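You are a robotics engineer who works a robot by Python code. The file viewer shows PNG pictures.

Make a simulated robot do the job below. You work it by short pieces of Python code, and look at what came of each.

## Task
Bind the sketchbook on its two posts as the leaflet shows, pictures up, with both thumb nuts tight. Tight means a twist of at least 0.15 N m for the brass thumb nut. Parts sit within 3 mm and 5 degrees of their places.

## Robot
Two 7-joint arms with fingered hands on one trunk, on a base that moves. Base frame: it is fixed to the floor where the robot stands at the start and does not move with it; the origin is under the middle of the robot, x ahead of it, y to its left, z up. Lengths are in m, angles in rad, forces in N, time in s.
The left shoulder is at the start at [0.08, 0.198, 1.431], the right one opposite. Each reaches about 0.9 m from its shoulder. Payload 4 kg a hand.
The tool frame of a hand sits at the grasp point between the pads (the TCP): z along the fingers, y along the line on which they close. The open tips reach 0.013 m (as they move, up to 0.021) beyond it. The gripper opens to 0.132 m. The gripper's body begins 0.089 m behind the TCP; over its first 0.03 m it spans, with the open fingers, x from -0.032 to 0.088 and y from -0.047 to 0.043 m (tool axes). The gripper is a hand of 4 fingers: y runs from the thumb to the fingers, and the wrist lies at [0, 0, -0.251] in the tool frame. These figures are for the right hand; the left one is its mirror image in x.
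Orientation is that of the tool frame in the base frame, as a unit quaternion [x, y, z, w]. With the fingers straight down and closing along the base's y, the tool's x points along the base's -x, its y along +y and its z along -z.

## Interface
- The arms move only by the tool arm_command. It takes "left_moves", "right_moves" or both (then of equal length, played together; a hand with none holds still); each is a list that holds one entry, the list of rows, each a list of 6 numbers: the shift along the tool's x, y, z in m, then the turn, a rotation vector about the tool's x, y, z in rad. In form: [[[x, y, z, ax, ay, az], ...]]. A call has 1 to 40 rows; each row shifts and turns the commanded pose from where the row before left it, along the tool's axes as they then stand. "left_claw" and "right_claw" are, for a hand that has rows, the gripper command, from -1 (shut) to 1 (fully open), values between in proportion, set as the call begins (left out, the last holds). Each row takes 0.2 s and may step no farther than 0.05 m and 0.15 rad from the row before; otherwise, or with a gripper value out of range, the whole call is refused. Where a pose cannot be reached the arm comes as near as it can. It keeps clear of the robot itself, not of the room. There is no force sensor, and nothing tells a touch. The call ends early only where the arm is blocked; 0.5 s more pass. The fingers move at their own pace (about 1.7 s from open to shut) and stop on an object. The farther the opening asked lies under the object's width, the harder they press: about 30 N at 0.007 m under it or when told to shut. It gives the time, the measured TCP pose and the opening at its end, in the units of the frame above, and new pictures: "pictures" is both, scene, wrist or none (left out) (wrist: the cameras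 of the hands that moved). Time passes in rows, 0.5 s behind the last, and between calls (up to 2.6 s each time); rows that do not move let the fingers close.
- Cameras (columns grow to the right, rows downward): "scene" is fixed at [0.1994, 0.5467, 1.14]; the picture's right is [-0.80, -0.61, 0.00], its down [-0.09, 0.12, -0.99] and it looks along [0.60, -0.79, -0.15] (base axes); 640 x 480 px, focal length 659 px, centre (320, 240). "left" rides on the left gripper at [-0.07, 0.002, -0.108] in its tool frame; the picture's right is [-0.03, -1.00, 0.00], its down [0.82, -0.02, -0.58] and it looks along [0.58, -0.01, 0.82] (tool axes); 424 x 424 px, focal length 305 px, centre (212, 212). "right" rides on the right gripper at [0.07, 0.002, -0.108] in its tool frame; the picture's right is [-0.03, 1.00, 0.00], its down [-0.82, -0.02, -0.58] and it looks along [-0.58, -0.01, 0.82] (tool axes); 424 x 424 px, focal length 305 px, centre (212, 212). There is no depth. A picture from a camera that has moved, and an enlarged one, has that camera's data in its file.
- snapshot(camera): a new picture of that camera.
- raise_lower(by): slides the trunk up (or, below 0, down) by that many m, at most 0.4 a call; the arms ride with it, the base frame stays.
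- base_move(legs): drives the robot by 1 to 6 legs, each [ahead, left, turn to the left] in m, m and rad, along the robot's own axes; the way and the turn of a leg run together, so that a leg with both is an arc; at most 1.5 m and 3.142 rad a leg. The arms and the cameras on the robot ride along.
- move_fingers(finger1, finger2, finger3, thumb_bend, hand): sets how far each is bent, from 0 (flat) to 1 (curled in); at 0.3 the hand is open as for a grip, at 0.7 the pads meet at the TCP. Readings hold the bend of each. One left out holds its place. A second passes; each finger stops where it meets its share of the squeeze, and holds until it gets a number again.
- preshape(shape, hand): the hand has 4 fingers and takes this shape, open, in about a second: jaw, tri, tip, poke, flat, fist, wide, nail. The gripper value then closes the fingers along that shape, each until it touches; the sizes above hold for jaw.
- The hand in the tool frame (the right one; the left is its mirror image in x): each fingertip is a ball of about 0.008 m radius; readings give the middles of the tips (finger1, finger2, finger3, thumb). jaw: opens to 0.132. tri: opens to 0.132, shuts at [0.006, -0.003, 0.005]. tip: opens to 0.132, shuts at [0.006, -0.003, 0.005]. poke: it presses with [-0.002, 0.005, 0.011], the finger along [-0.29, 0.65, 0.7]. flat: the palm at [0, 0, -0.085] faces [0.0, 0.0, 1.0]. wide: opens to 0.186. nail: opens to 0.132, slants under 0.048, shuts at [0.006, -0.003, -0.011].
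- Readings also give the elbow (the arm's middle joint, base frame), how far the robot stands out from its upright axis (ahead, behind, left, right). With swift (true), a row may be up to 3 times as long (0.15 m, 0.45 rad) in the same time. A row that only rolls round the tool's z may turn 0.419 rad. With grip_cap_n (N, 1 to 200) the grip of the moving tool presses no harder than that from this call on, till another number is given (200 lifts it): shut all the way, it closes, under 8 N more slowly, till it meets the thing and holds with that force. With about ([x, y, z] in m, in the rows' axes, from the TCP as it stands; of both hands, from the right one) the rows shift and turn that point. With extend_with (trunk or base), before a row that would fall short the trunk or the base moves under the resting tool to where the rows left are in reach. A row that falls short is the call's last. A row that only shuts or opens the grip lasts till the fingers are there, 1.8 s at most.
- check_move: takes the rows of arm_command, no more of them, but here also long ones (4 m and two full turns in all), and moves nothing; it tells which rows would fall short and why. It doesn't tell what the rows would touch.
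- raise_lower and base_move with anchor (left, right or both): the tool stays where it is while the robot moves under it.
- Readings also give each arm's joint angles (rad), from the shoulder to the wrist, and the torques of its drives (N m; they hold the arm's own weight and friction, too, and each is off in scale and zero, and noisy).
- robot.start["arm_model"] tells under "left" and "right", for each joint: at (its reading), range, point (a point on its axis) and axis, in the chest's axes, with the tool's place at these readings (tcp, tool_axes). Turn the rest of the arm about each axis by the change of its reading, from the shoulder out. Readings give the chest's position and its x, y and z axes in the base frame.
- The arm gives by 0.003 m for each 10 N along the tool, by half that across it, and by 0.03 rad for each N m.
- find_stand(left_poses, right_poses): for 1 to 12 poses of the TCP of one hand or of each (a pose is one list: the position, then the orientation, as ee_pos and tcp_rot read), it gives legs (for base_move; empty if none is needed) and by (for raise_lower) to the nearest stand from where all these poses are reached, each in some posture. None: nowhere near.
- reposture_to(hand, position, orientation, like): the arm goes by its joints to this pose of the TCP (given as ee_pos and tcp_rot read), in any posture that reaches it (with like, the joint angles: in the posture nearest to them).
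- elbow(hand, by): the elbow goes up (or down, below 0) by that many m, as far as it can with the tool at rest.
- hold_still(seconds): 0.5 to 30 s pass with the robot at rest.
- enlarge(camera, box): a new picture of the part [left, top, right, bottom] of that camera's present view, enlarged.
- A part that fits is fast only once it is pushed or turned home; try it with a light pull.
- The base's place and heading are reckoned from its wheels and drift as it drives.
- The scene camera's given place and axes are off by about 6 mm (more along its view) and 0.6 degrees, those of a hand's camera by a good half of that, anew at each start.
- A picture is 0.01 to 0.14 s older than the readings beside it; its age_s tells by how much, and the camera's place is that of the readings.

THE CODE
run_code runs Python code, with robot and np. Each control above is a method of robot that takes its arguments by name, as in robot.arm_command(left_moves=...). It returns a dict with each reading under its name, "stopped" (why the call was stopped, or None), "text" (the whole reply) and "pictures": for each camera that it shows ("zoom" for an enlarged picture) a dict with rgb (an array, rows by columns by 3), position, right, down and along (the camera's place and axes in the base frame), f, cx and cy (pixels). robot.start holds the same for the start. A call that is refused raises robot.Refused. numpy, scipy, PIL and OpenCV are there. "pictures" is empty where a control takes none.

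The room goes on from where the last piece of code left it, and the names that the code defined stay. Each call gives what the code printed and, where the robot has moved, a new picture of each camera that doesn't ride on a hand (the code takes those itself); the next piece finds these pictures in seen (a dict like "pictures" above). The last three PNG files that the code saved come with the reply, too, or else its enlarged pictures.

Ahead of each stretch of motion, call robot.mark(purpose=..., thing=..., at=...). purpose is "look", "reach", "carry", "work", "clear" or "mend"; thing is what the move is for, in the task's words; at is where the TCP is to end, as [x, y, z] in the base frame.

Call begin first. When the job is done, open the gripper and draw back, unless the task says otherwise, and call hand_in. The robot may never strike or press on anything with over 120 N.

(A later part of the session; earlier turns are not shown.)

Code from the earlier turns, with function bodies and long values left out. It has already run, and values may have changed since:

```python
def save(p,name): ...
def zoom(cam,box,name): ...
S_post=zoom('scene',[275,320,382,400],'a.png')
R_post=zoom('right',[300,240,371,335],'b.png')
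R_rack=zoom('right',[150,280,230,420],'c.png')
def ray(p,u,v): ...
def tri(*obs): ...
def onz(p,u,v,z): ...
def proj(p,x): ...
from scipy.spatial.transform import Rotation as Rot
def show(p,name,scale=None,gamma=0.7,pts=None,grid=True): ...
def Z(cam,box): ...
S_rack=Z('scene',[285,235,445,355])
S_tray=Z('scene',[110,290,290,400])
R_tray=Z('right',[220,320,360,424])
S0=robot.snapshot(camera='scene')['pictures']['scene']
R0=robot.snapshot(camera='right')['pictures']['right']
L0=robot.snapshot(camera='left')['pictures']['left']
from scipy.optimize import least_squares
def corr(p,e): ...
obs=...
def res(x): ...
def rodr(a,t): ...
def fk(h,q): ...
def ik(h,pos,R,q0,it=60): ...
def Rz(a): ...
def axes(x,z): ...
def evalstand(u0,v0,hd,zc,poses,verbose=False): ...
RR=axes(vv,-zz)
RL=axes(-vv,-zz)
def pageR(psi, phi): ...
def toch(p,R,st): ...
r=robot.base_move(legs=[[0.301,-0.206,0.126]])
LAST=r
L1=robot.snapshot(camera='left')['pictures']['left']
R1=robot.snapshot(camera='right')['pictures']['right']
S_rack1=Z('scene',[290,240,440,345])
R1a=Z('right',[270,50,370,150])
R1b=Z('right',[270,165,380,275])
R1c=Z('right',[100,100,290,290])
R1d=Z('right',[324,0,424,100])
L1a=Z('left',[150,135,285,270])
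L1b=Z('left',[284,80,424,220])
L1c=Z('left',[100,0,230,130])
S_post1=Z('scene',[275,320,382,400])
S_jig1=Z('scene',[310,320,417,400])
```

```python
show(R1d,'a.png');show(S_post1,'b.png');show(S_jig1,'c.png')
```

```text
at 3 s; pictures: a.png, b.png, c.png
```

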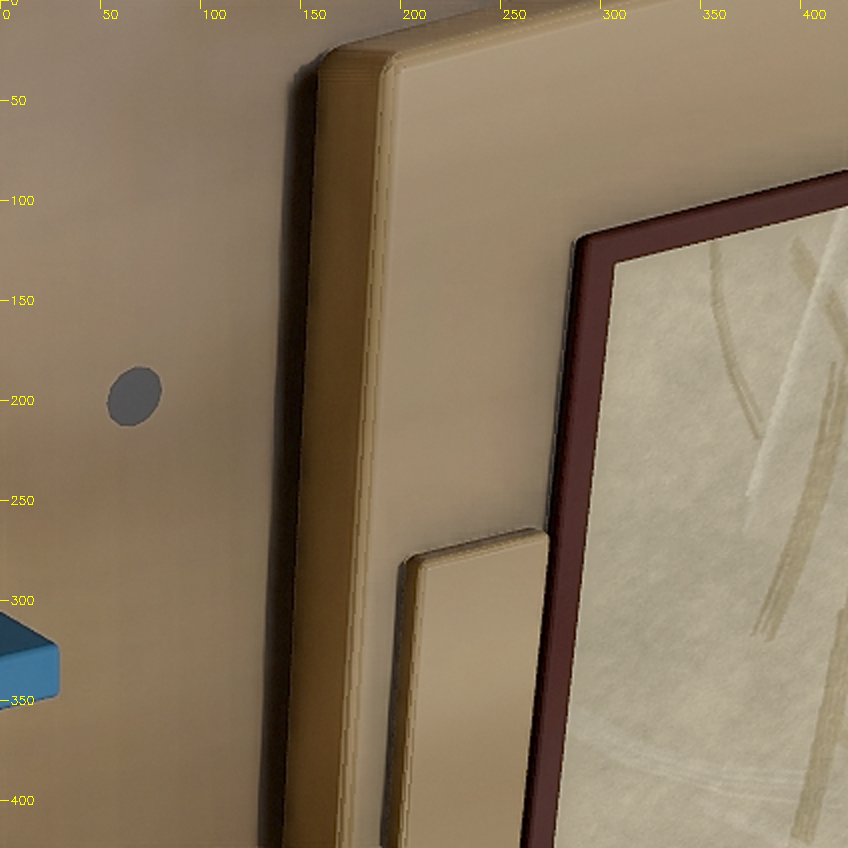

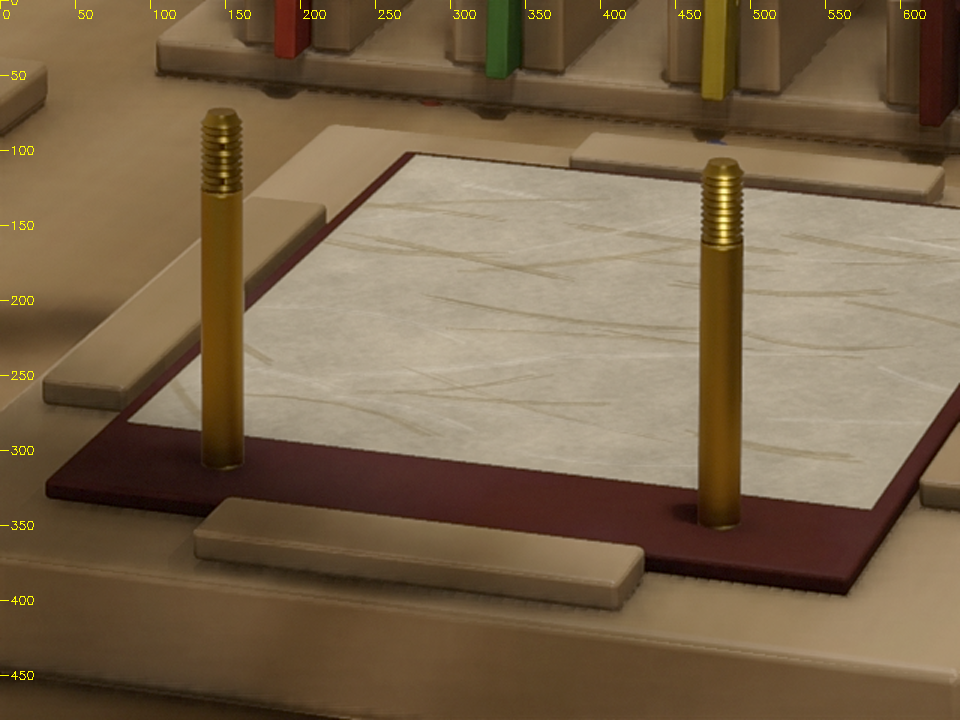

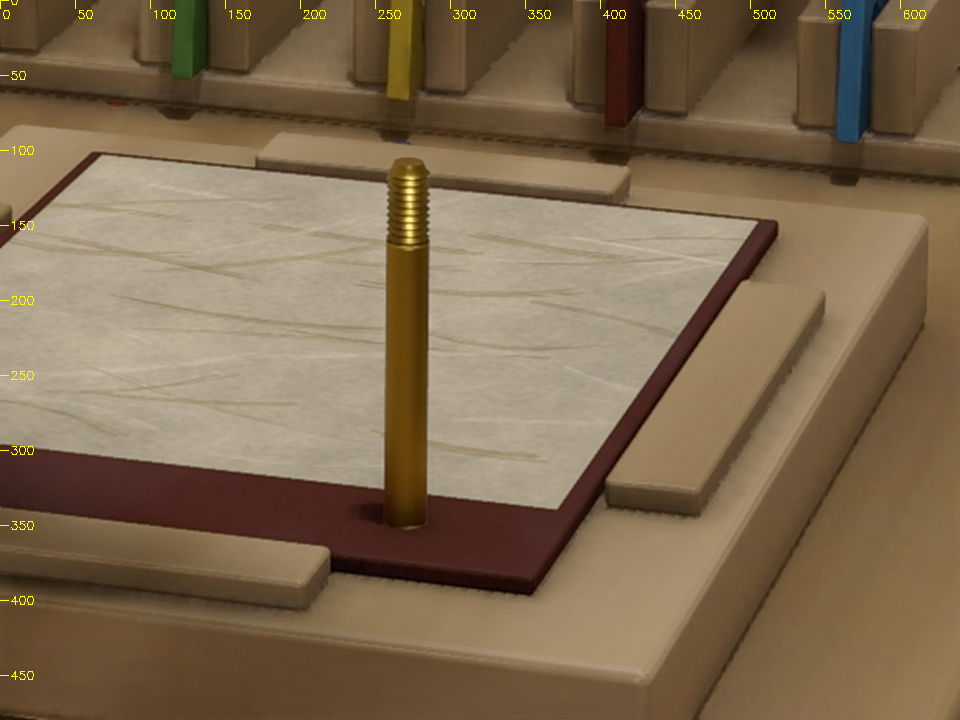

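```python
def tag(cam,stop,*ps):
    for p in ps: p['cam']=cam;p['stop']=stop
tag('scene','s',S_post,S_rack,S_tray,S0,S_rack1,S_post1,S_jig1)
tag('right','r0',R_post,R_rack,R_tray,R0);tag('right','r1',R1,R1a,R1b,R1c,R1d);tag('left','l1',L1,L1a,L1b,L1c)
OB=[]
def ob(p,s,sig=1.5,**k):
    for n,(x,y) in k.items(): OB.append((n,p,x/s,y/s,sig))
for n,l in obs.items():
    if n in('redhole','greenhole','covhole','greentop'): continue
    for p,u,v in l:
        if p is not S_post: OB.append((n,p,u,v,1.5))
ob(R_rack,1,redhole=(269,356),greenhole=(241,321),covhole=(181,253),bluehole=(142,197),yelhole=(213,284))
ob(R_post,1,ntip=(257,254))
ob(S_post1,1.5,ftip=(221,111),ntip=(722,161),ffoot=(223,463),nfoot=(720,522),pF=(127,422),pN=(873,509),pFR=(416,156),cFL=(46,484),cNL=(848,580),cFR=(407,152))
ob(S_jig1,1.5,pNR=(759,221),cNR=(778,221))
ob(L1a,2,ftip=(347,400),ntip=(442,806),ffoot=(353,217),nfoot=(437,599),pF=(405,89),pN=(514,670),cFL=(233,99),cNL=(379,697),bdot=(34,583))
ob(L1b,2,pFR=(512,260),cFR=(531,239),gdot=(637,745))
ob(R1d,2,pNR=(615,263),cNR=(581,240),gdot=(134,396))
ob(R_rack,1,gdot=(268,6))
ob(S_rack1,1.5,redhole=(136,219),greenhole=(288,231),yelhole=(444,241),covhole=(593,238),bluehole=(766,265),
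   redTL=(124,157),greenTL=(277,168),yelTL=(436,177),covTL=(583,166),blueTL=(761,198),redTR=(301,62),greenTR=(438,70),yelTR=(578,77),covTR=(714,59),blueTR=(867,92),blueBL=(741,637),covBL=(575,625))
ob(R1a,2,bluehole=(312,210),covhole=(343,704),blueTL=(517,219),covTL=(578,762),blueBL=(201,37),covBL=(250,393))
ob(R1b,2,yelhole=(318,63),greenhole=(331,352),redhole=(342,597),yelTL=(472,121),greenTL=(473,422),redTL=(473,676),nutN=(530,570),nutF=(442,812))
ob(R1c,2,blueTR=(50,128),covTR=(123,376),yelTR=(218,519),greenTR=(283,669),redTR=(342,796))
CAL={'scene':np.zeros(6),'left':np.zeros(6),'right':np.zeros(6)};STOP={};PT={}
def cpic(p,CAL_=None,STOP_=None):
    CAL_=CAL if CAL_ is None else CAL_;STOP_=STOP if STOP_ is None else STOP_
    q=corr(p,CAL_[p['cam']])
    e=STOP_.get(p['stop'])
    if e is not None:
        Re=Rot.from_rotvec(e[3:]).as_matrix()
        q['position']=q['position']+e[:3]
        for k in('right','down','along'): q[k]=Re@q[k]
    return q
EXTRA=[]
def bundle(verbose=True):
    from collections import Counter
    cnt={}
    for o in OB: cnt.setdefault(o[0],set()).add(o[1]['stop'])
    nm=[n for n in cnt if len(cnt[n])>1];O=[o for o in OB if o[0] in nm]
    stops=sorted({o[1]['stop'] for o in O}-{'s'})
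    for n in nm:
        if n not in PT: PT[n]=tri(*[(cpic(o[1]),o[2],o[3]) for o in O if o[0]==n])[0]
    pics={id(o[1]):o[1] for o in O}
    grp={k:[i for i,o in enumerate(O) if id(o[1])==k] for k in pics}
    idx=np.array([nm.index(o[0]) for o in O]);uv=np.array([[o[2],o[3]] for o in O]);sg=np.array([o[4] for o in O])
    def unpack(x):
        C=dict(zip(['scene','left','right'],x[:18].reshape(3,6)));S=dict(zip(stops,x[18:18+6*len(stops)].reshape(-1,6)));return C,S,x[18+6*len(stops):].reshape(-1,3)
    def f(x):
        C,S,P=unpack(x);r=np.zeros((len(O),2))
        for k,p in pics.items():
            q=cpic(p,C,S);i=grp[k];d=P[idx[i]]-q['position'];z=d@q['along']
            r[i,0]=q['cx']+q['f']*(d@q['right'])/z;r[i,1]=q['cy']+q['f']*(d@q['down'])/z
        r=(r-uv)/sg[:,None]
        pr=[C['scene']/[.008,.008,.012,.012,.012,.012],C['left']/[.002,.002,.003,.004,.004,.004],C['right']/[.002,.002,.003,.004,.004,.004]]
        for s_ in stops: pr.append(S[s_]/([.008,.008,.001,.002,.002,.012] if s_=='r0' else [.0006]*3+[.0015]*3))
        D=dict(zip(nm,P))
        for fn in EXTRA: pr.append(np.atleast_1d(fn(D)))
        return np.concatenate([r.ravel()]+pr)
    x0=np.concatenate([CAL[c] for c in['scene','left','right']]+[STOP.get(s_,np.zeros(6)) for s_ in stops]+[PT[n] for n in nm])
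    s=least_squares(f,x0,x_scale=0.001,loss='soft_l1',max_nfev=25)
    C,S,P=unpack(s.x);CAL.update(C);STOP.update(S);PT.update(dict(zip(nm,P)))
    r=s.fun[:2*len(O)].reshape(-1,2)*sg[:,None]
    if verbose:
        print('rms px',np.sqrt((r**2).mean()));print({k:v.round(4) for k,v in CAL.items()});print({k:v.round(4) for k,v in STOP.items()})
        for o,ri in zip(O,r):
            if np.abs(ri).max()>3: print('  bad',o[0],o[1]['stop'],ri.round(1))
# the back cover is level and the posts are upright
EXTRA.append(lambda D:np.array([D[n][2]-D['pF'][2] for n in('pN','pFR','pNR','nfoot','ffoot','cFL','cNL','cFR','cNR')])/0.0003)
EXTRA.append(lambda D:np.r_[(D['ntip']-D['nfoot'])[:2],(D['ftip']-D['ffoot'])[:2],D['ntip'][2]-D['ftip'][2]]/0.0003)
bundle()
d=PT['pFR']-PT['pF']+PT['pNR']-PT['pN'];th=np.arctan2(d[1],d[0])+np.pi/2;print(np.degrees(th))
U=np.array([np.cos(th),np.sin(th),0]);V=np.array([-np.sin(th),np.cos(th),0]);T=np.array([U,V,[0,0,1]])
for n in PT: print(n,T@PT[n])
```

```text
rms px 0.8361181959892178
{'scene': array([ 0.    ,  0.0019,  0.0016, -0.0049,  0.0051, -0.0029]), 'left': array([ 0.0013,  0.    , -0.0045,  0.0006,  0.0001,  0.0012]), 'right': array([ 0.0008,  0.0059, -0.0052, -0.0041, -0.0001, -0.0012])}
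{'l1': array([ 0.0002, -0.0001,  0.0003, -0.0003, -0.0003, -0.0006]), 'r0': array([-0.0011,  0.0012, -0.0002, -0.0002, -0.0003, -0.0006]), 'r1': array([ 0.    ,  0.    ,  0.0008,  0.    , -0.0015,  0.0004])}
  bad ftip s [0.2 5. ]
  bad cFL s [ 0.5 -3.6]
  bad blueTR s [-0.2 -3.8]
18.735135120296647
nfoot [ 0.5642 -0.2919  0.847 ]
ffoot [ 0.6361 -0.2918  0.8469]
cNL [ 0.5427 -0.2783  0.8464]
cFL [ 0.6572 -0.2785  0.8466]
pN [ 0.5455 -0.3026  0.8471]
pF [ 0.6545 -0.3029  0.8469]
cFR [ 0.6567 -0.4366  0.8469]
nutN [ 0.779  -0.4806  0.8466]
nutF [ 0.8363 -0.4961  0.8467]
barN [ 0.7744 -0.432   0.8476]
barF [ 0.8469 -0.4328  0.847 ]
s4N [ 0.7742 -0.3896  0.8464]
s4F [ 0.8465 -0.3904  0.846 ]
s3N [ 0.774  -0.3475  0.8464]
s3F [ 0.8466 -0.3487  0.8458]
s2N [ 0.7743 -0.306   0.8459]
trayNR [ 0.7486 -0.5077  0.8323]
redhole [ 0.7029 -0.5305  0.9253]
greenhole [ 0.6631 -0.5304  0.9251]
covhole [ 0.5857 -0.5302  0.9286]
bluehole [ 0.5437 -0.5302  0.925 ]
yelhole [ 0.6232 -0.5302  0.9252]
ntip [ 0.5643 -0.2919  0.8977]
ftip [ 0.6362 -0.2918  0.8966]
pFR [ 0.6544 -0.4342  0.8471]
pNR [ 0.5456 -0.4345  0.8474]
cNR [ 0.5429 -0.4378  0.847 ]
gdot [ 0.5513 -0.4752  0.8264]
redTL [ 0.7024 -0.5195  0.943 ]
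greenTL [ 0.6627 -0.5193  0.9428]
yelTL [ 0.6225 -0.5194  0.9433]
covTL [ 0.5859 -0.5163  0.949 ]
blueTL [ 0.5432 -0.5193  0.9434]
redTR [ 0.7026 -0.6712  0.9435]
greenTR [ 0.6629 -0.672   0.9433]
yelTR [ 0.6229 -0.6717  0.9437]
covTR [ 0.5856 -0.6743  0.9505]
blueTR [ 0.543  -0.6703  0.9457]
blueBL [ 0.5462 -0.5202  0.8355]
covBL [ 0.586  -0.5173  0.8354]
at 3 s; pictures: none, as the robot has not moved
```

```python
from scipy.spatial.transform import Slerp
def pose(h,r=None):
    r=LAST if r is None else r
    return T@np.array(r[h+'_ee_pos']),T@Rot.from_quat(r[h+'_tcp_rot']).as_matrix()
def dense(wps,blend=0.03):
    # polyline in pose space with rounded corners
    P=[];Q=[]
    for (p0,R0),(p1,R1_) in zip(wps[:-1],wps[1:]):
        rv=Rot.from_matrix(R0.T@R1_).as_rotvec();n=max(2,int(max(np.linalg.norm(p1-p0)/0.002,np.linalg.norm(rv)/0.008)))
        for t in np.arange(n)/n: P.append(p0+(p1-p0)*t);Q.append((Rot.from_matrix(R0)*Rot.from_rotvec(rv*t)).as_quat())
    P.append(wps[-1][0]);Q.append(Rot.from_matrix(wps[-1][1]).as_quat())
    P=np.array(P);Q=np.array(Q)
    for i in range(1,len(Q)):
        if Q[i]@Q[i-1]<0: Q[i]=-Q[i]
    w=int(blend/0.002)
    if len(wps)>2 and w>0:
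        X=np.c_[P,Q];Y=X.copy()
        for i in range(len(X)):
            k=min(w,i,len(X)-1-i);Y[i]=X[i-k:i+k+1].mean(0)
        P,Q=Y[:,:3],Y[:,3:]/np.linalg.norm(Y[:,3:],axis=1)[:,None]
    return P,Rot.from_quat(Q)
def plan(h,wps,step=0.035,rot=0.135,n=None,blend=0.025,start=None,ease=True):
    st_=pose(h) if start is None else start
    P,Q=dense([st_]+[(np.array(p,float),R) for p,R in wps],blend)
    ds=np.maximum(np.linalg.norm(np.diff(P,axis=0),axis=1)/step,(Q[:-1].inv()*Q[1:]).magnitude()/rot)+1e-9
    s=np.r_[0,np.cumsum(ds)];m=max(1,int(np.ceil(s[-1]+(1.0 if ease and s[-1]>1 else 0))))
    if n: m=max(m,n)
    w=np.ones(m)
    if ease and m>=3: w[0]=0.6;w[-1]=0.4
    ts=np.r_[0,np.cumsum(w)]/w.sum()*s[-1];ts[-1]=s[-1]
    Pk=np.array([np.interp(ts,s,P[:,i]) for i in range(3)]).T;Qk=Slerp(s,Q)(np.clip(ts,0,s[-1]))
    return [list(map(float,np.r_[Qk[i].inv().apply(Pk[i+1]-Pk[i]),(Qk[i].inv()*Qk[i+1]).as_rotvec()])) for i in range(m)]
ZR=[0.]*6
def claw(gap): return float(np.clip(-1+2*gap/0.132,-1,1))
def rep(r,hs=('left','right')):
    print('t',r['clock'],'stopped',r['stopped'],'chest z',r['chest position'][2])
    for h in hs:
        p,R=pose(h,r);print(h,p,'x',R[:,0].round(3),'z',R[:,2].round(3),'gap',r[h+'_finger_gap'],'q',np.round(r[h+'_joint angles'],2))
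def run(L=None,R=None,lc=None,rc=None,quiet=False,**kw):
    global LAST
    if L is not None and R is not None:
        n=max(len(L),len(R));L=L+[ZR]*(n-len(L));R=R+[ZR]*(n-len(R))
    a=dict(kw)
    if L is not None:
        a['left_moves']=[L]
        if lc is not None: a['left_claw']=lc
    if R is not None:
        a['right_moves']=[R]
        if rc is not None: a['right_claw']=rc
    r=robot.arm_command(**a);LAST=r
    if not quiet: rep(r,[h for h,x in(('left',L),('right',R)) if x is not None])
    return r
def chk(L=None,R=None):
    a={}
    if L is not None and R is not None:
        n=max(len(L),len(R));L=L+[ZR]*(n-len(L));R=R+[ZR]*(n-len(R))
    if L is not None: a['left_moves']=[L]
    if R is not None: a['right_moves']=[R]
    r=robot.check_move(**a);print(r['text'][:600]);return r
def mark(purpose,thing,p): robot.mark(purpose=purpose,thing=thing,at=[float(x) for x in T.T@np.array(p)])
rep(LAST);print(LAST['left_tcp_rot'],LAST['left_ee_pos'])
pr=[0.622,-0.638,0.978];pl=[0.600,-0.323,0.975]
Lr=plan('left',[(pl,RL)]);Rr=plan('right',[(pr,RR)],n=len(Lr))
print(len(Lr),len(Rr));c=chk(Lr,Rr);print(c.keys())
```

```text
t 2.5 stopped None chest z 1.431
left [ 0.6907 -0.3041  0.987 ] x [-0.979  0.203  0.   ] z [ 0.  0. -1.] gap 0.132 q [-0.36 -0.05  0.59  1.48  1.96  2.74 -2.39]
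right [ 0.5495 -0.6012  1.0388] x [-0.979  0.203  0.   ] z [ 0.  0. -1.] gap 0.1318 q [ 0.21 -0.7   1.29  1.46  1.91  2.8   0.12]
[-0.061, 0.998, 0.0, 0.0] [0.7518, -0.0661, 0.987]
15 15
every row is in reach
left fingertips at the last pose, as now bent (base frame): [[0.598, -0.121, 0.97], [0.61, -0.155, 0.97], [0.75, -0.108, 0.97], [0.739, -0.074, 0.97]]
right fingertips at the last pose, as now bent (base frame): [[0.86, -0.364, 0.972], [0.871, -0.398, 0.972], [0.731, -0.445, 0.973], [0.72, -0.411, 0.973]]
dict_keys(['stopped', 'text', 'every row is in reach', 'left fingertips at the last pose, as now bent (base frame)', 'right fingertips at the last pose, as now bent (base frame)', 'pictures'])
at 3 s; pictures: scene
```

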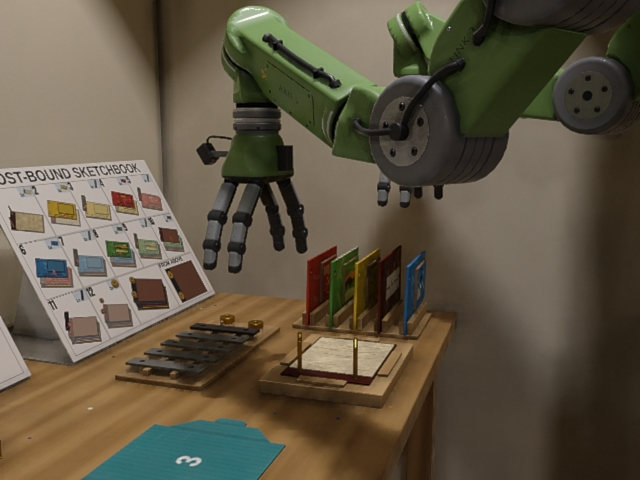

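```python
mark('reach','yellow page',pr)
r=run(Lr,Rr,rc=claw(0.022))
print(r['right_fingertips'],r['right_bend'])
def snap(c): return robot.snapshot(camera=c)['pictures'][c]
L2=snap('left');R2=snap('right');S2=Z('scene',[300,170,460,290])
show(L2,'a.png');show(R2,'b.png');show(S2,'c.png')
```

```text
t 6.7 stopped None chest z 1.4332
left [ 0.6023 -0.3259  0.9748] x [-0.002 -1.    -0.007] z [ 0.003  0.007 -1.   ] gap 0.132 q [-0.56 -0.29  0.67  1.63  1.99  2.7  -0.39]
right [ 0.6237 -0.6393  0.9779] x [-0.001  1.     0.005] z [-0.003  0.005 -1.   ] gap 0.0209 q [ 0.22 -0.19  0.76  1.4   2.09  2.59  1.66]
[[0.0179, 0.0189, 0.0048], [-0.0181, 0.0199, 0.0048], [-0.0182, -0.0188, 0.0047], [0.0188, -0.0189, 0.0055]] [0.64, 0.63, 0.64, 0.64]
at 7 s; pictures: scene, a.png, b.png, c.png
```

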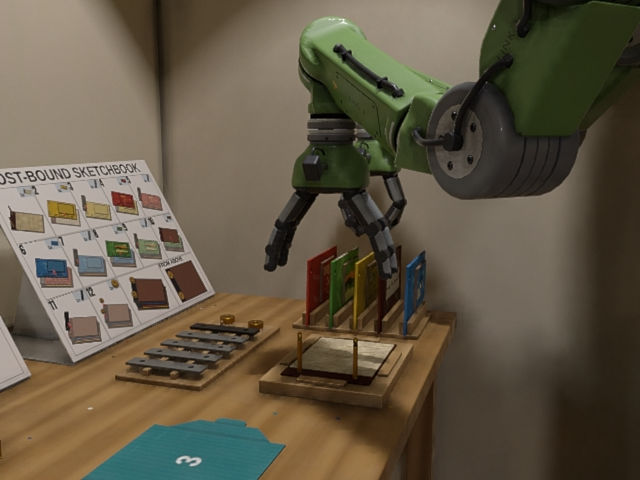

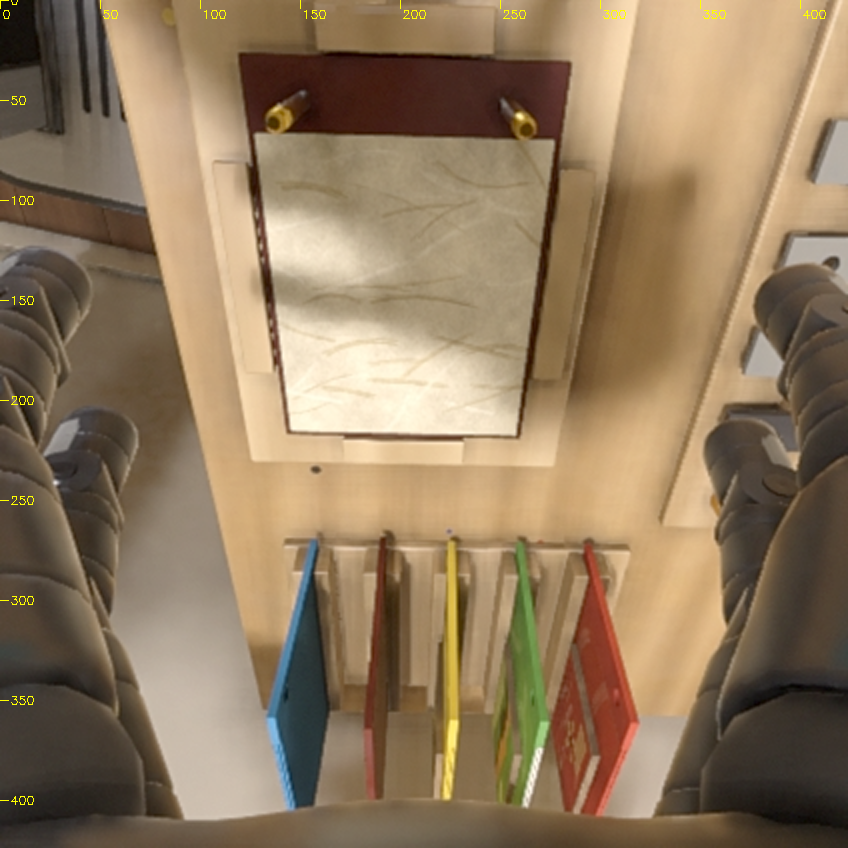

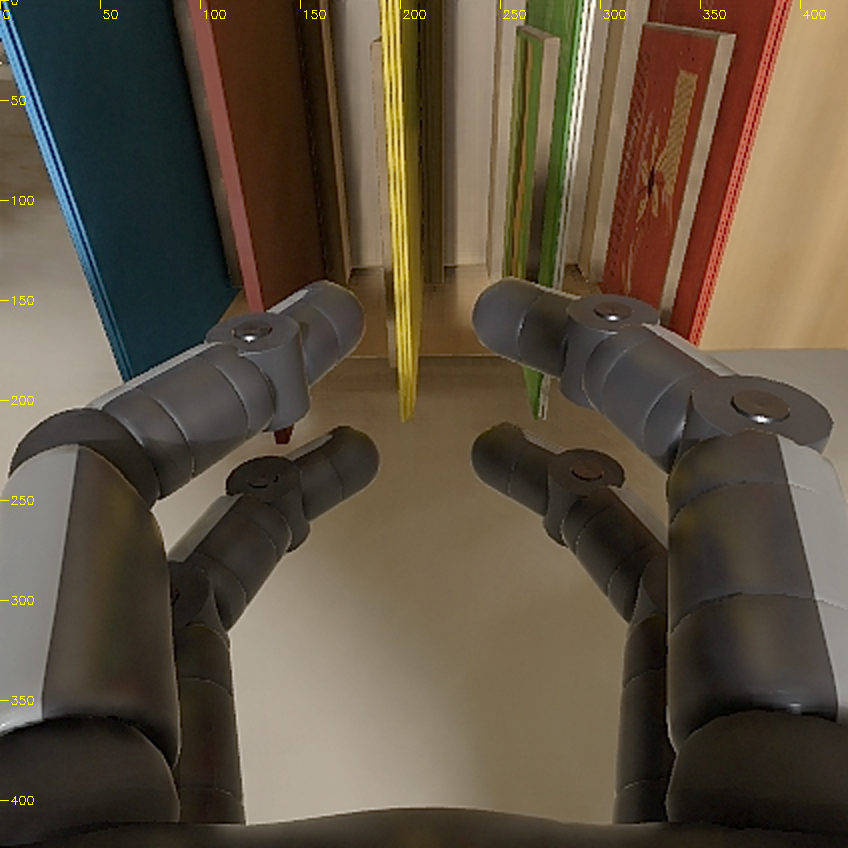

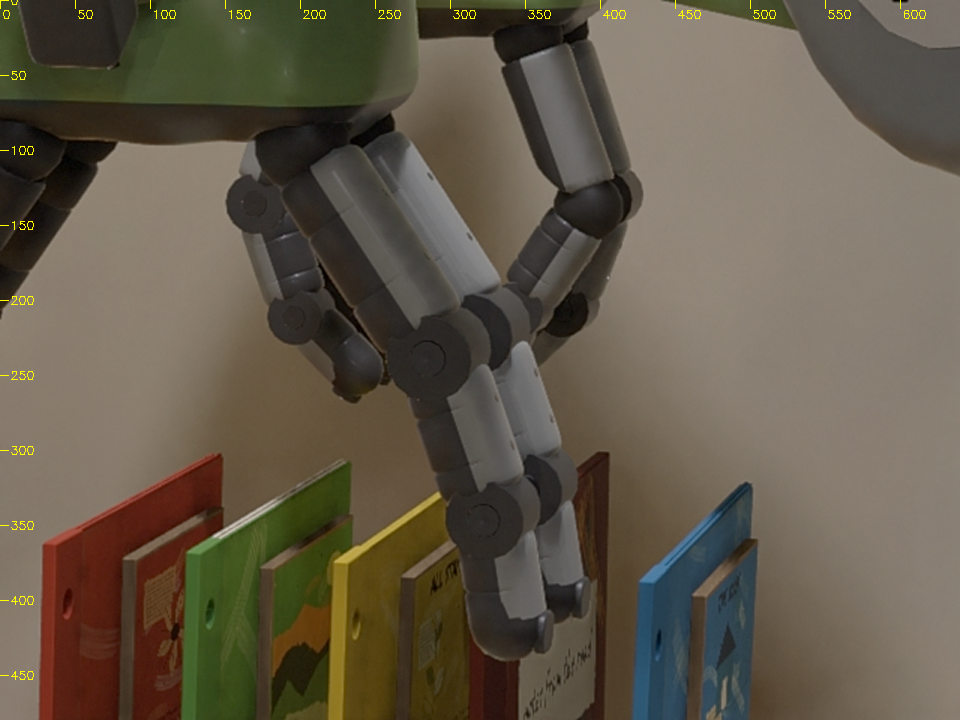

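```python
def camtool(h,p,r=None):
    r=LAST if r is None else r
    Rt=Rot.from_quat(r[h+'_tcp_rot']).as_matrix();return Rt.T@(p['position']-r[h+'_ee_pos']),Rt.T@p['right'],Rt.T@p['along']
print(camtool('left',L2),'\n',camtool('right',R2));print(camtool('left',L0,robot.start),'\n',camtool('right',R0,robot.start))
def fkpose(h,r):
    p,R,_,_=fk(h,r[h+'_joint angles']);A=np.array(r['chest axes']).T
    return T@(A@p+r['chest position']),T@A@R
for h in('left','right'): print(fkpose(h,LAST)[0],pose(h)[0])
L2a=Z('left',[110,15,200,105]);L2b=Z('left',[205,15,295,105]);L2c=Z('left',[125,200,325,400])
R2a=Z('right',[100,110,320,270])
tag('left','l2',L2,L2a,L2b,L2c);tag('right','r2',R2,R2a);tag('scene','s',S2)
show(L2a,'a.png');show(L2b,'b.png');show(L2c,'c.png')
```

```text
(array([-0.0708,  0.0036, -0.1075]), array([-0.0261, -0.9997,  0.0032]), array([ 0.5779, -0.0125,  0.8161])) 
 (array([ 0.0696,  0.0007, -0.1071]), array([-0.0245,  0.9997,  0.0012]), array([-0.5781, -0.0152,  0.8157]))
(array([-0.0678, -0.0015, -0.1099]), array([-0.0236, -0.9997,  0.0013]), array([ 0.5788, -0.0125,  0.8153])) 
 (array([ 0.0708,  0.0008, -0.1076]), array([-0.0259,  0.9997, -0.0021]), array([-0.5783, -0.0133,  0.8157]))
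[ 0.6001 -0.3248  0.9762] [ 0.6023 -0.3259  0.9748]
[ 0.6224 -0.6384  0.979 ] [ 0.6237 -0.6393  0.9779]
at 7 s; pictures: a.png, b.png, c.png
```

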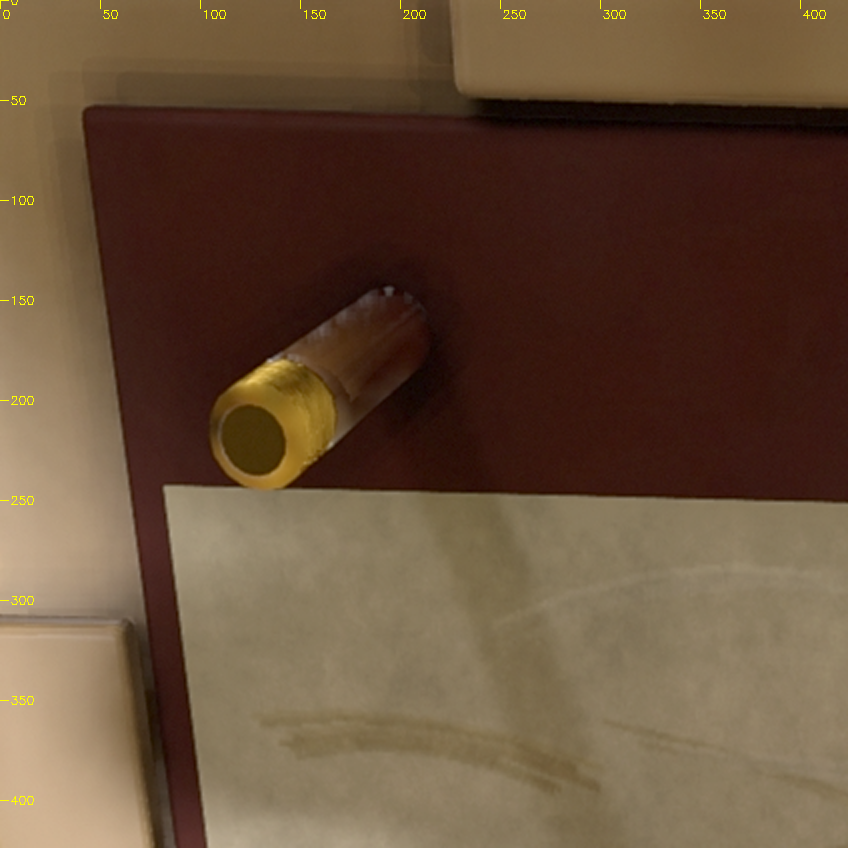

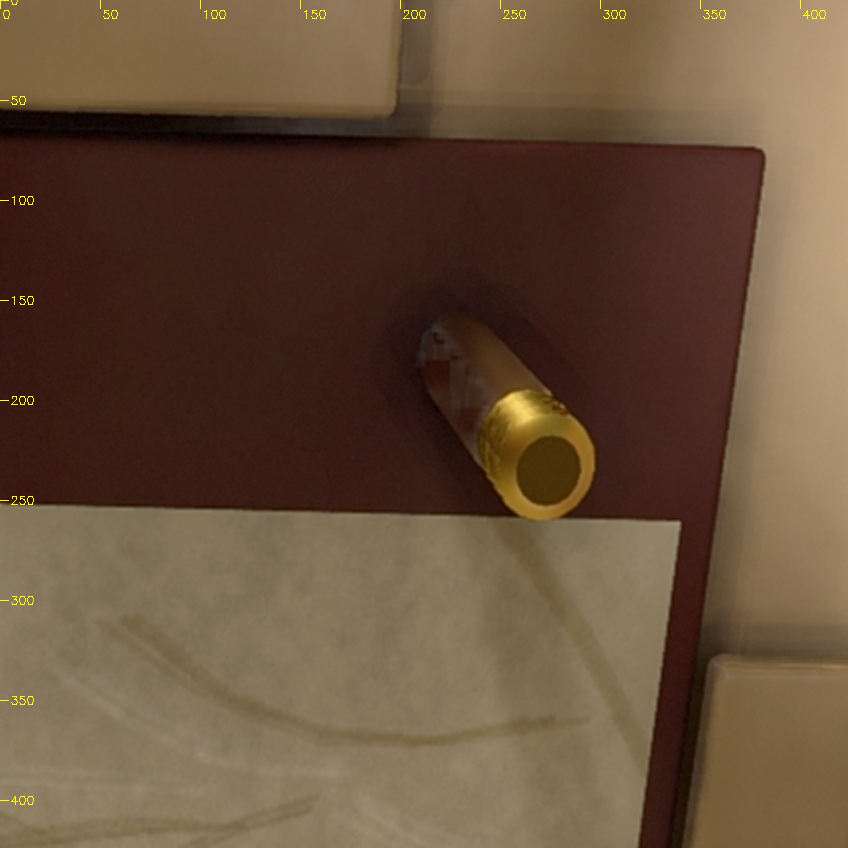

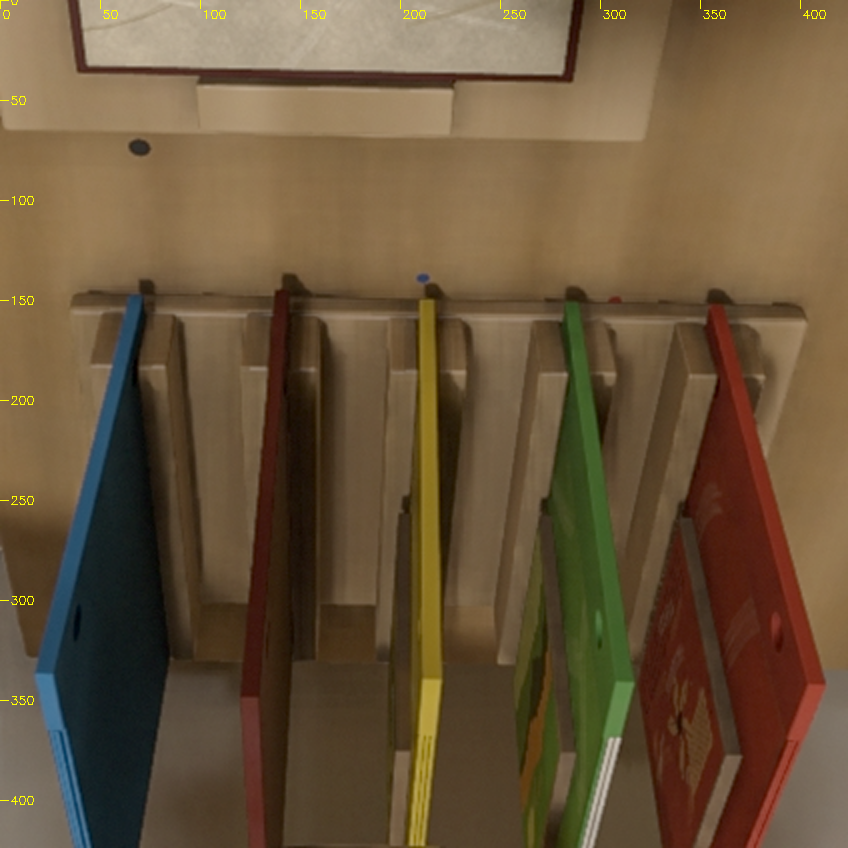

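```python
R2b=Z('right',[170,0,370,200]);tag('right','r2',R2b);show(R2a,'a.png');show(R2b,'b.png')
```

```text
at 7 s; pictures: a.png, b.png
```

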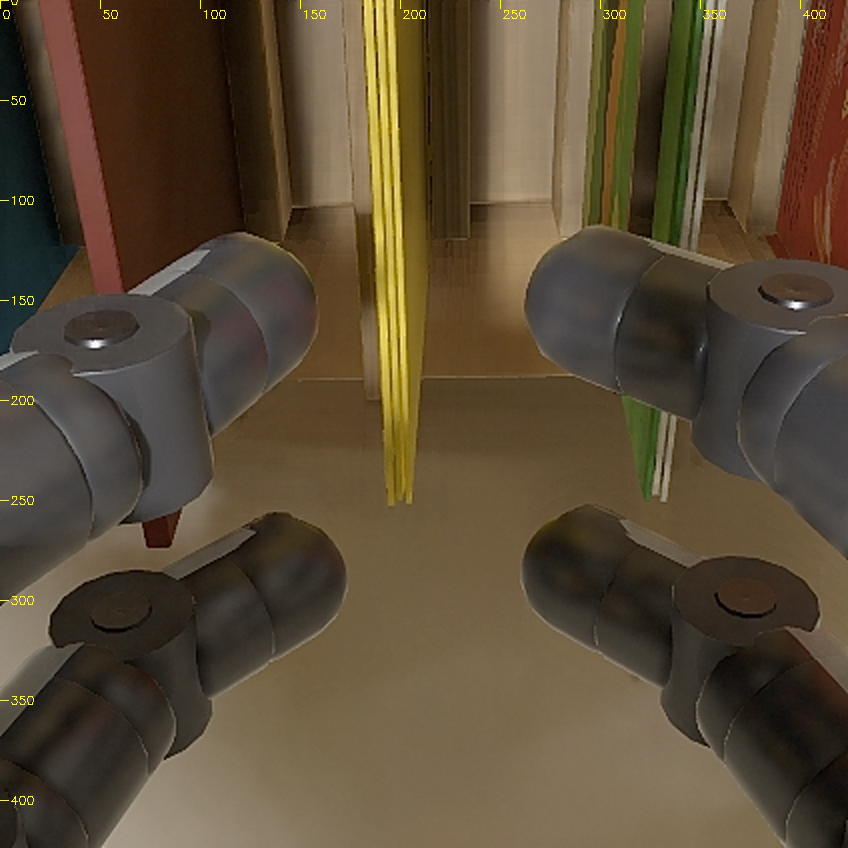

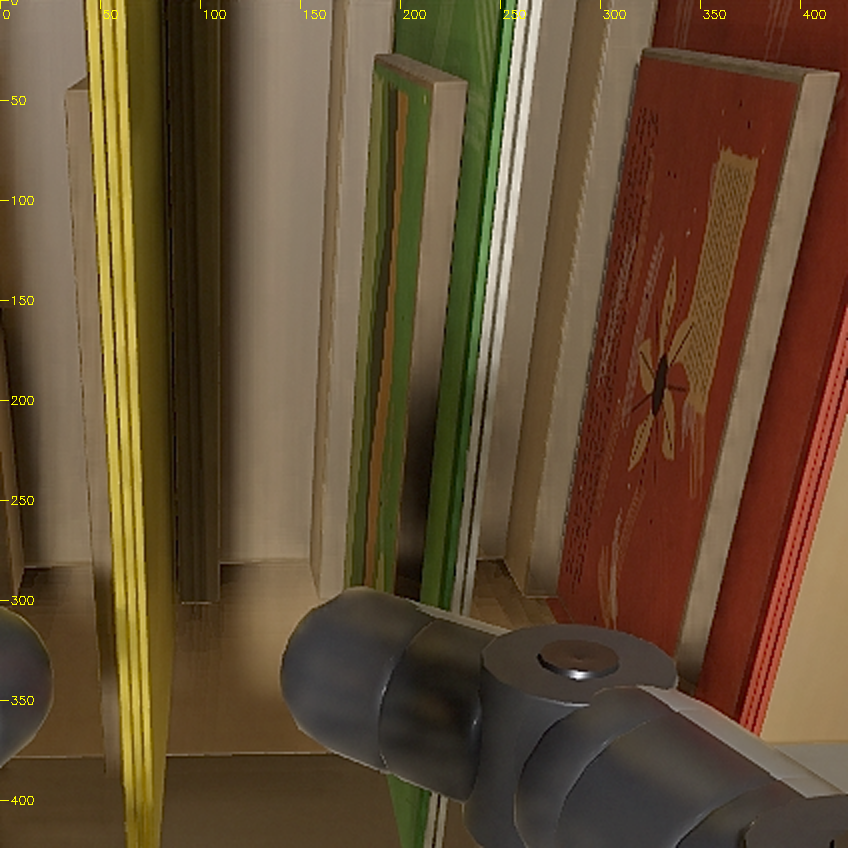

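```python
ob(L2a,2,ntip=(253,440),pN=(164,486),cNL=(83,111))
ob(L2b,2,ftip=(549,470),pF=(681,521),cFL=(765,153))
ob(L2c,2,gdot=(139,147),pNR=(85,67),pFR=(565,75),cNR=(77,73),cFR=(573,81),blueTL=(37,673),covTL=(242,698),yelTL=(421,680),greenTL=(614,682),redTL=(806,685),blueBL=(128,295),covBL=(275,290),greenhole=(599,629),redhole=(776,631))
ob(R2a,2,yelTR=(388,505),covTR=(146,548),greenTR=(645,501))
ob(R2,2,greenPR=(543,39),redPR=(715,36)) if False else None
ob(R2b,2,greenPL=(432,82),redPL=(805,72))
ob(R1c,2,greenPL=(730,529),redPL=(753,667),yelPL=(705,366),yelPR=(277,449))
ob(S_rack1,1.5,greenPL=(354,184),redPL=(205,174),yelPL=(504,194),yelPR=(581,135))
ob(L2c,2,redPL=(724,754),yelPL=(395,751))
import inspect
src=inspect.getsource(bundle) if False else None
SP=[.001]*3+[.0015]*3
def bundle(verbose=True):
    cnt={}
    for o in OB: cnt.setdefault(o[0],set()).add(o[1]['stop'])
    nm=[n for n in cnt if len(cnt[n])>1];O=[o for o in OB if o[0] in nm]
    stops=sorted({o[1]['stop'] for o in O}-{'s'})
    for n in nm:
        if n not in PT: PT[n]=tri(*[(cpic(o[1]),o[2],o[3]) for o in O if o[0]==n])[0]
    pics={id(o[1]):o[1] for o in O}
    grp={k:[i for i,o in enumerate(O) if id(o[1])==k] for k in pics}
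    idx=np.array([nm.index(o[0]) for o in O]);uv=np.array([[o[2],o[3]] for o in O]);sg=np.array([o[4] for o in O])
    def unpack(x):
        C=dict(zip(['scene','left','right'],x[:18].reshape(3,6)));S=dict(zip(stops,x[18:18+6*len(stops)].reshape(-1,6)));return C,S,x[18+6*len(stops):].reshape(-1,3)
    def f(x):
        C,S,P=unpack(x);r=np.zeros((len(O),2))
        for k,p in pics.items():
            q=cpic(p,C,S);i=grp[k];d=P[idx[i]]-q['position'];z=d@q['along']
            r[i,0]=q['cx']+q['f']*(d@q['right'])/z;r[i,1]=q['cy']+q['f']*(d@q['down'])/z
        r=(r-uv)/sg[:,None]
        pr=[C['scene']/[.008,.008,.012,.012,.012,.012],C['left']/[.003,.003,.005,.005,.005,.005],C['right']/[.003,.003,.005,.005,.005,.005]]
        for s_ in stops: pr.append(S[s_]/([.008,.008,.001,.002,.002,.012] if s_=='r0' else SP))
        D=dict(zip(nm,P))
        for fn in EXTRA: pr.append(np.atleast_1d(fn(D)))
        return np.concatenate([r.ravel()]+pr)
    x0=np.concatenate([CAL[c] for c in['scene','left','right']]+[STOP.get(s_,np.zeros(6)) for s_ in stops]+[PT[n] for n in nm])
    s=least_squares(f,x0,x_scale=0.001,loss='soft_l1',f_scale=2,max_nfev=25)
    C,S,P=unpack(s.x);CAL.update(C);STOP.update(S);PT.update(dict(zip(nm,P)))
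    r=s.fun[:2*len(O)].reshape(-1,2)*sg[:,None]
    if verbose:
        print('rms px',np.sqrt((r**2).mean()));print({k:v.round(4) for k,v in CAL.items()});print({k:v.round(4) for k,v in STOP.items()})
        for o,ri in zip(O,r):
            if np.abs(ri).max()>3: print('  bad',o[0],o[1]['stop'],ri.round(1))
bundle()
for n in PT: print(n,T@PT[n])
# fingertips as the corrected right camera would see them
p,R=pose('right');tips=[T.T@(p+R@np.array(t)) for t in LAST['right_fingertips']]
show(cpic(R2a),'a.png',pts=tips);show(cpic(S2),'b.png',pts=tips+[T.T@(pose('left')[0]+pose('left')[1]@np.array(t)) for t in LAST['left_fingertips']])
```

```text
rms px 0.5288784774977813
{'scene': array([ 0.0043,  0.007 ,  0.0027, -0.0067,  0.0069, -0.0015]), 'left': array([ 0.0012,  0.0037,  0.003 ,  0.0054, -0.0027,  0.0021]), 'right': array([ 0.0002, -0.0024, -0.0046, -0.0021,  0.0033,  0.0021])}
{'l1': array([-0.0003, -0.    ,  0.0001, -0.    , -0.0002, -0.0005]), 'r0': array([-0.0009, -0.0008,  0.    ,  0.0001,  0.0001,  0.0024]), 'r1': array([ 0.    , -0.0003,  0.0003,  0.0003, -0.0003, -0.0002]), 'l2': array([0.0001, 0.    , 0.    , 0.0002, 0.0002, 0.0002]), 'r2': array([ 0.0002,  0.0004, -0.0004,  0.0002, -0.    ,  0.0002])}
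nfoot [ 0.5577 -0.2896  0.8418]
ffoot [ 0.6294 -0.2897  0.8417]
cNL [ 0.5366 -0.2761  0.8413]
cFL [ 0.6504 -0.2762  0.8413]
pN [ 0.5393 -0.3005  0.8419]
pF [ 0.6478 -0.3007  0.8417]
cFR [ 0.6499 -0.4345  0.8415]
nutN [ 0.7719 -0.4787  0.841 ]
nutF [ 0.8288 -0.4942  0.8412]
barN [ 0.7662 -0.4287  0.8427]
barF [ 0.8379 -0.429   0.8423]
s4N [ 0.7662 -0.3865  0.8416]
s4F [ 0.8375 -0.3868  0.8415]
s3N [ 0.7659 -0.3446  0.8417]
s3F [ 0.8377 -0.3453  0.8414]
s2N [ 0.7663 -0.3031  0.8413]
trayNR [ 0.7405 -0.5042  0.8273]
redhole [ 0.6962 -0.5288  0.919 ]
greenhole [ 0.6565 -0.5288  0.9189]
covhole [ 0.5792 -0.5285  0.9223]
bluehole [ 0.5371 -0.5283  0.9188]
yelhole [ 0.6166 -0.5285  0.919 ]
ntip [ 0.5578 -0.2896  0.8922]
ftip [ 0.6294 -0.2897  0.8923]
pFR [ 0.6476 -0.4323  0.8417]
pNR [ 0.5389 -0.4321  0.8419]
cNR [ 0.5363 -0.4353  0.8415]
gdot [ 0.5445 -0.4728  0.8209]
redTL [ 0.6956 -0.5181  0.937 ]
greenTL [ 0.6559 -0.5178  0.9369]
yelTL [ 0.616  -0.5178  0.9371]
covTL [ 0.5794 -0.5146  0.9429]
blueTL [ 0.5367 -0.5174  0.9369]
redTR [ 0.6956 -0.67    0.9368]
greenTR [ 0.6561 -0.6708  0.9365]
yelTR [ 0.6161 -0.6705  0.9368]
covTR [ 0.5789 -0.6732  0.9434]
blueTR [ 0.5367 -0.6698  0.9372]
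blueBL [ 0.5394 -0.5179  0.8296]
covBL [ 0.5792 -0.515   0.8295]
greenPL [ 0.6525 -0.5744  0.9224]
redPL [ 0.6924 -0.5744  0.9224]
yelPL [ 0.6127 -0.574   0.9226]
yelPR [ 0.6122 -0.6592  0.9226]
at 7 s; pictures: a.png, b.png
```

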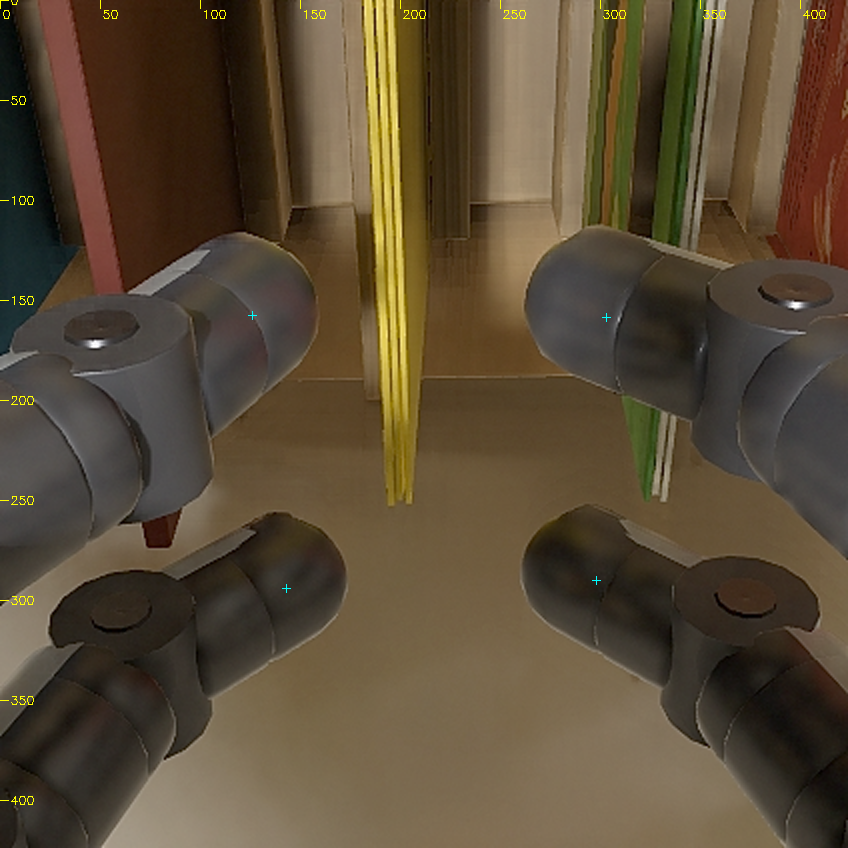

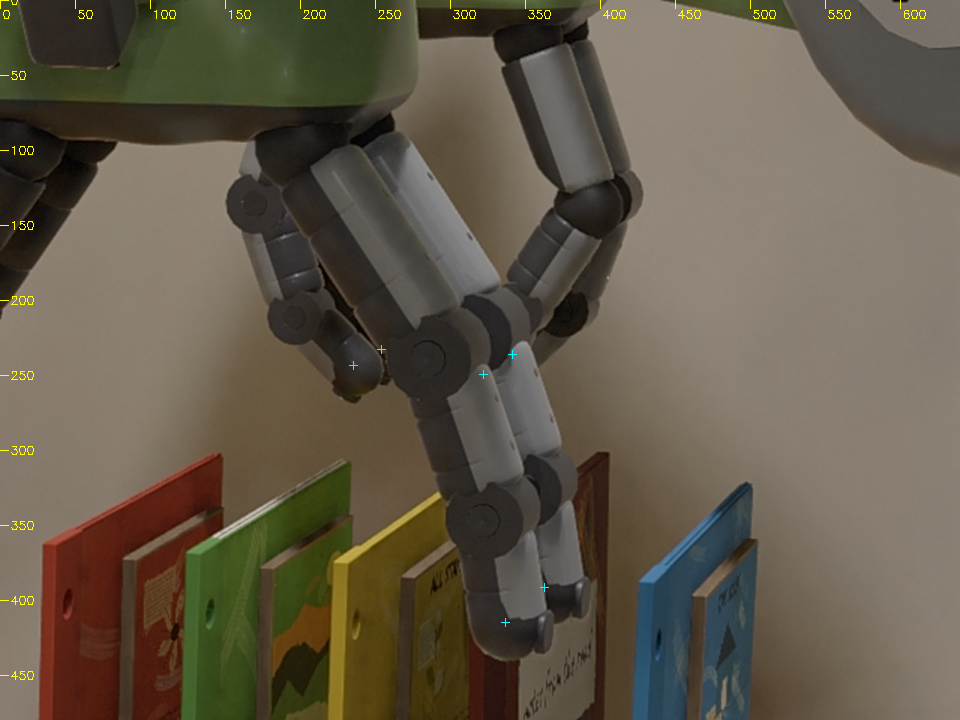

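```python
MT={'left':np.array([-0.070,0.002,-0.108]),'right':np.array([0.070,0.002,-0.108])}
def orth(r,a):
    a=np.array(a)/np.linalg.norm(a);r=np.array(r);r=r-a*(r@a);r/=np.linalg.norm(r);return np.array([r,np.cross(a,r),a]).T
MR={'left':orth([-0.025,-0.9997,0.002],[0.578,-0.0125,0.816]),'right':orth([-0.0255,0.9997,0],[-0.578,-0.014,0.816])}
def toolpose(p):
    Rc=np.array([p['right'],p['down'],p['along']]).T;R=Rc@MR[p['cam']].T
    return T@(p['position']-R@MT[p['cam']]),T@R
def tpic(p):
    # corrected camera expressed in the tool frame
    q=dict(p);h=p['cam'];q['position']=MT[h].copy();q['right'],q['down'],q['along']=MR[h].T
    return corr(q,CAL[h])
print(toolpose(L2)[0],toolpose(R2)[0])
tp=tpic(R2a)
def pair(tp,a,b):
    q=dict(tp);q['position']=tp['position']+[0.036,0,0]
    return tri((tp,a[0]/2,a[1]/2),(q,b[0]/2,b[1]/2))
print('distal joint thumb side',pair(tp,(100,328),(121,610)),'finger side',pair(tp,(796,291),(746,597)))
print('tips',pair(tp,(243,308),(283,581)),pair(tp,(600,303),(588,573)))
def onx(tp,u,v,x):
    o,d=ray(tp,u,v);return o+d*(x-o[0])/d[0]
print('mid joint',onx(tpic(R2),762/2,405/2,0.029))
print('disc',onx(tp,708/2,295/2,0.027),onx(tp,796/2,258/2,0.027))
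for n,(x,y) in dict(yelF=(388,505),yelB=(413,503),covF=(146,548),covB=(172,547)).items(): print(n,T@onz(cpic(R2a),x/2,y/2,0.9368 if n[0]=='y' else 0.9432))
```

```text
[ 0.6007 -0.3252  0.9743] [ 0.6223 -0.6398  0.977 ]
distal joint thumb side (array([ 0.0227, -0.0334, -0.0055]), [0.0021, 0.0021]) finger side (array([ 0.028 ,  0.0347, -0.0121]), [0.0001, 0.0001])
tips (array([ 0.022 , -0.0176, -0.0002]), [0.0003, 0.0003]) (array([0.0204, 0.0193, 0.0021]), [0.0003, 0.0003])
mid joint [ 0.029   0.0459 -0.0438]
disc [ 0.027   0.0271 -0.0104] [ 0.027   0.0372 -0.0026]
yelF [ 0.616  -0.6706  0.9368]
yelB [ 0.6199 -0.6703  0.9368]
covF [ 0.5788 -0.6733  0.9432]
covB [ 0.5829 -0.6732  0.9432]
at 7 s; pictures: none, as the robot has not moved
```

```python
NS=[0]
def snap(c):
    p=robot.snapshot(camera=c)['pictures'][c];p['cam']=c;p['stop']='s' if c=='scene' else 'x';return p
def Z(cam,box):
    p=robot.enlarge(camera=cam,box=[int(round(b)) for b in box])['pictures']['zoom'];p['cam']=cam;p['stop']='s' if cam=='scene' else 'x';return p
def rpose(h,r=None):
    r=LAST if r is None else r
    return T@np.array(r[h+'_ee_pos']),T@Rot.from_quat(r[h+'_tcp_rot']).as_matrix()
def pose(h,r=None): return toolpose(snap(h))
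def W(p): return T.T@np.array(p,float)
mark('reach','yellow page',[0.6208,-0.638,0.936])
rows=plan('right',[([0.6195,-0.638,0.948],RR),([0.6208,-0.638,0.936],RR)],step=0.009,blend=0.004)
r=run(R=rows,rc=claw(0.0115))
print(r['right_fingertips'])
R3=Z('right',[100,90,320,310]);show(R3,'a.png')
L3=Z('left',[150,300,290,424]);show(L3,'b.png')
S3=Z('scene',[330,210,430,285]);show(S3,'c.png')
```

```text
t 8.4 stopped None chest z 1.4332
right [ 0.6228 -0.6358  0.9366] x [-0.003  1.    -0.002] z [ 0.004 -0.002 -1.   ] gap 0.0117 q [ 0.22 -0.16  0.59  1.45  2.23  2.4   1.81]
[[0.0183, 0.0143, 0.0045], [-0.018, 0.0128, 0.0048], [-0.0186, -0.0141, 0.0052], [0.0179, -0.0146, 0.0048]]
at 8 s; pictures: scene, a.png, b.png, c.png
```

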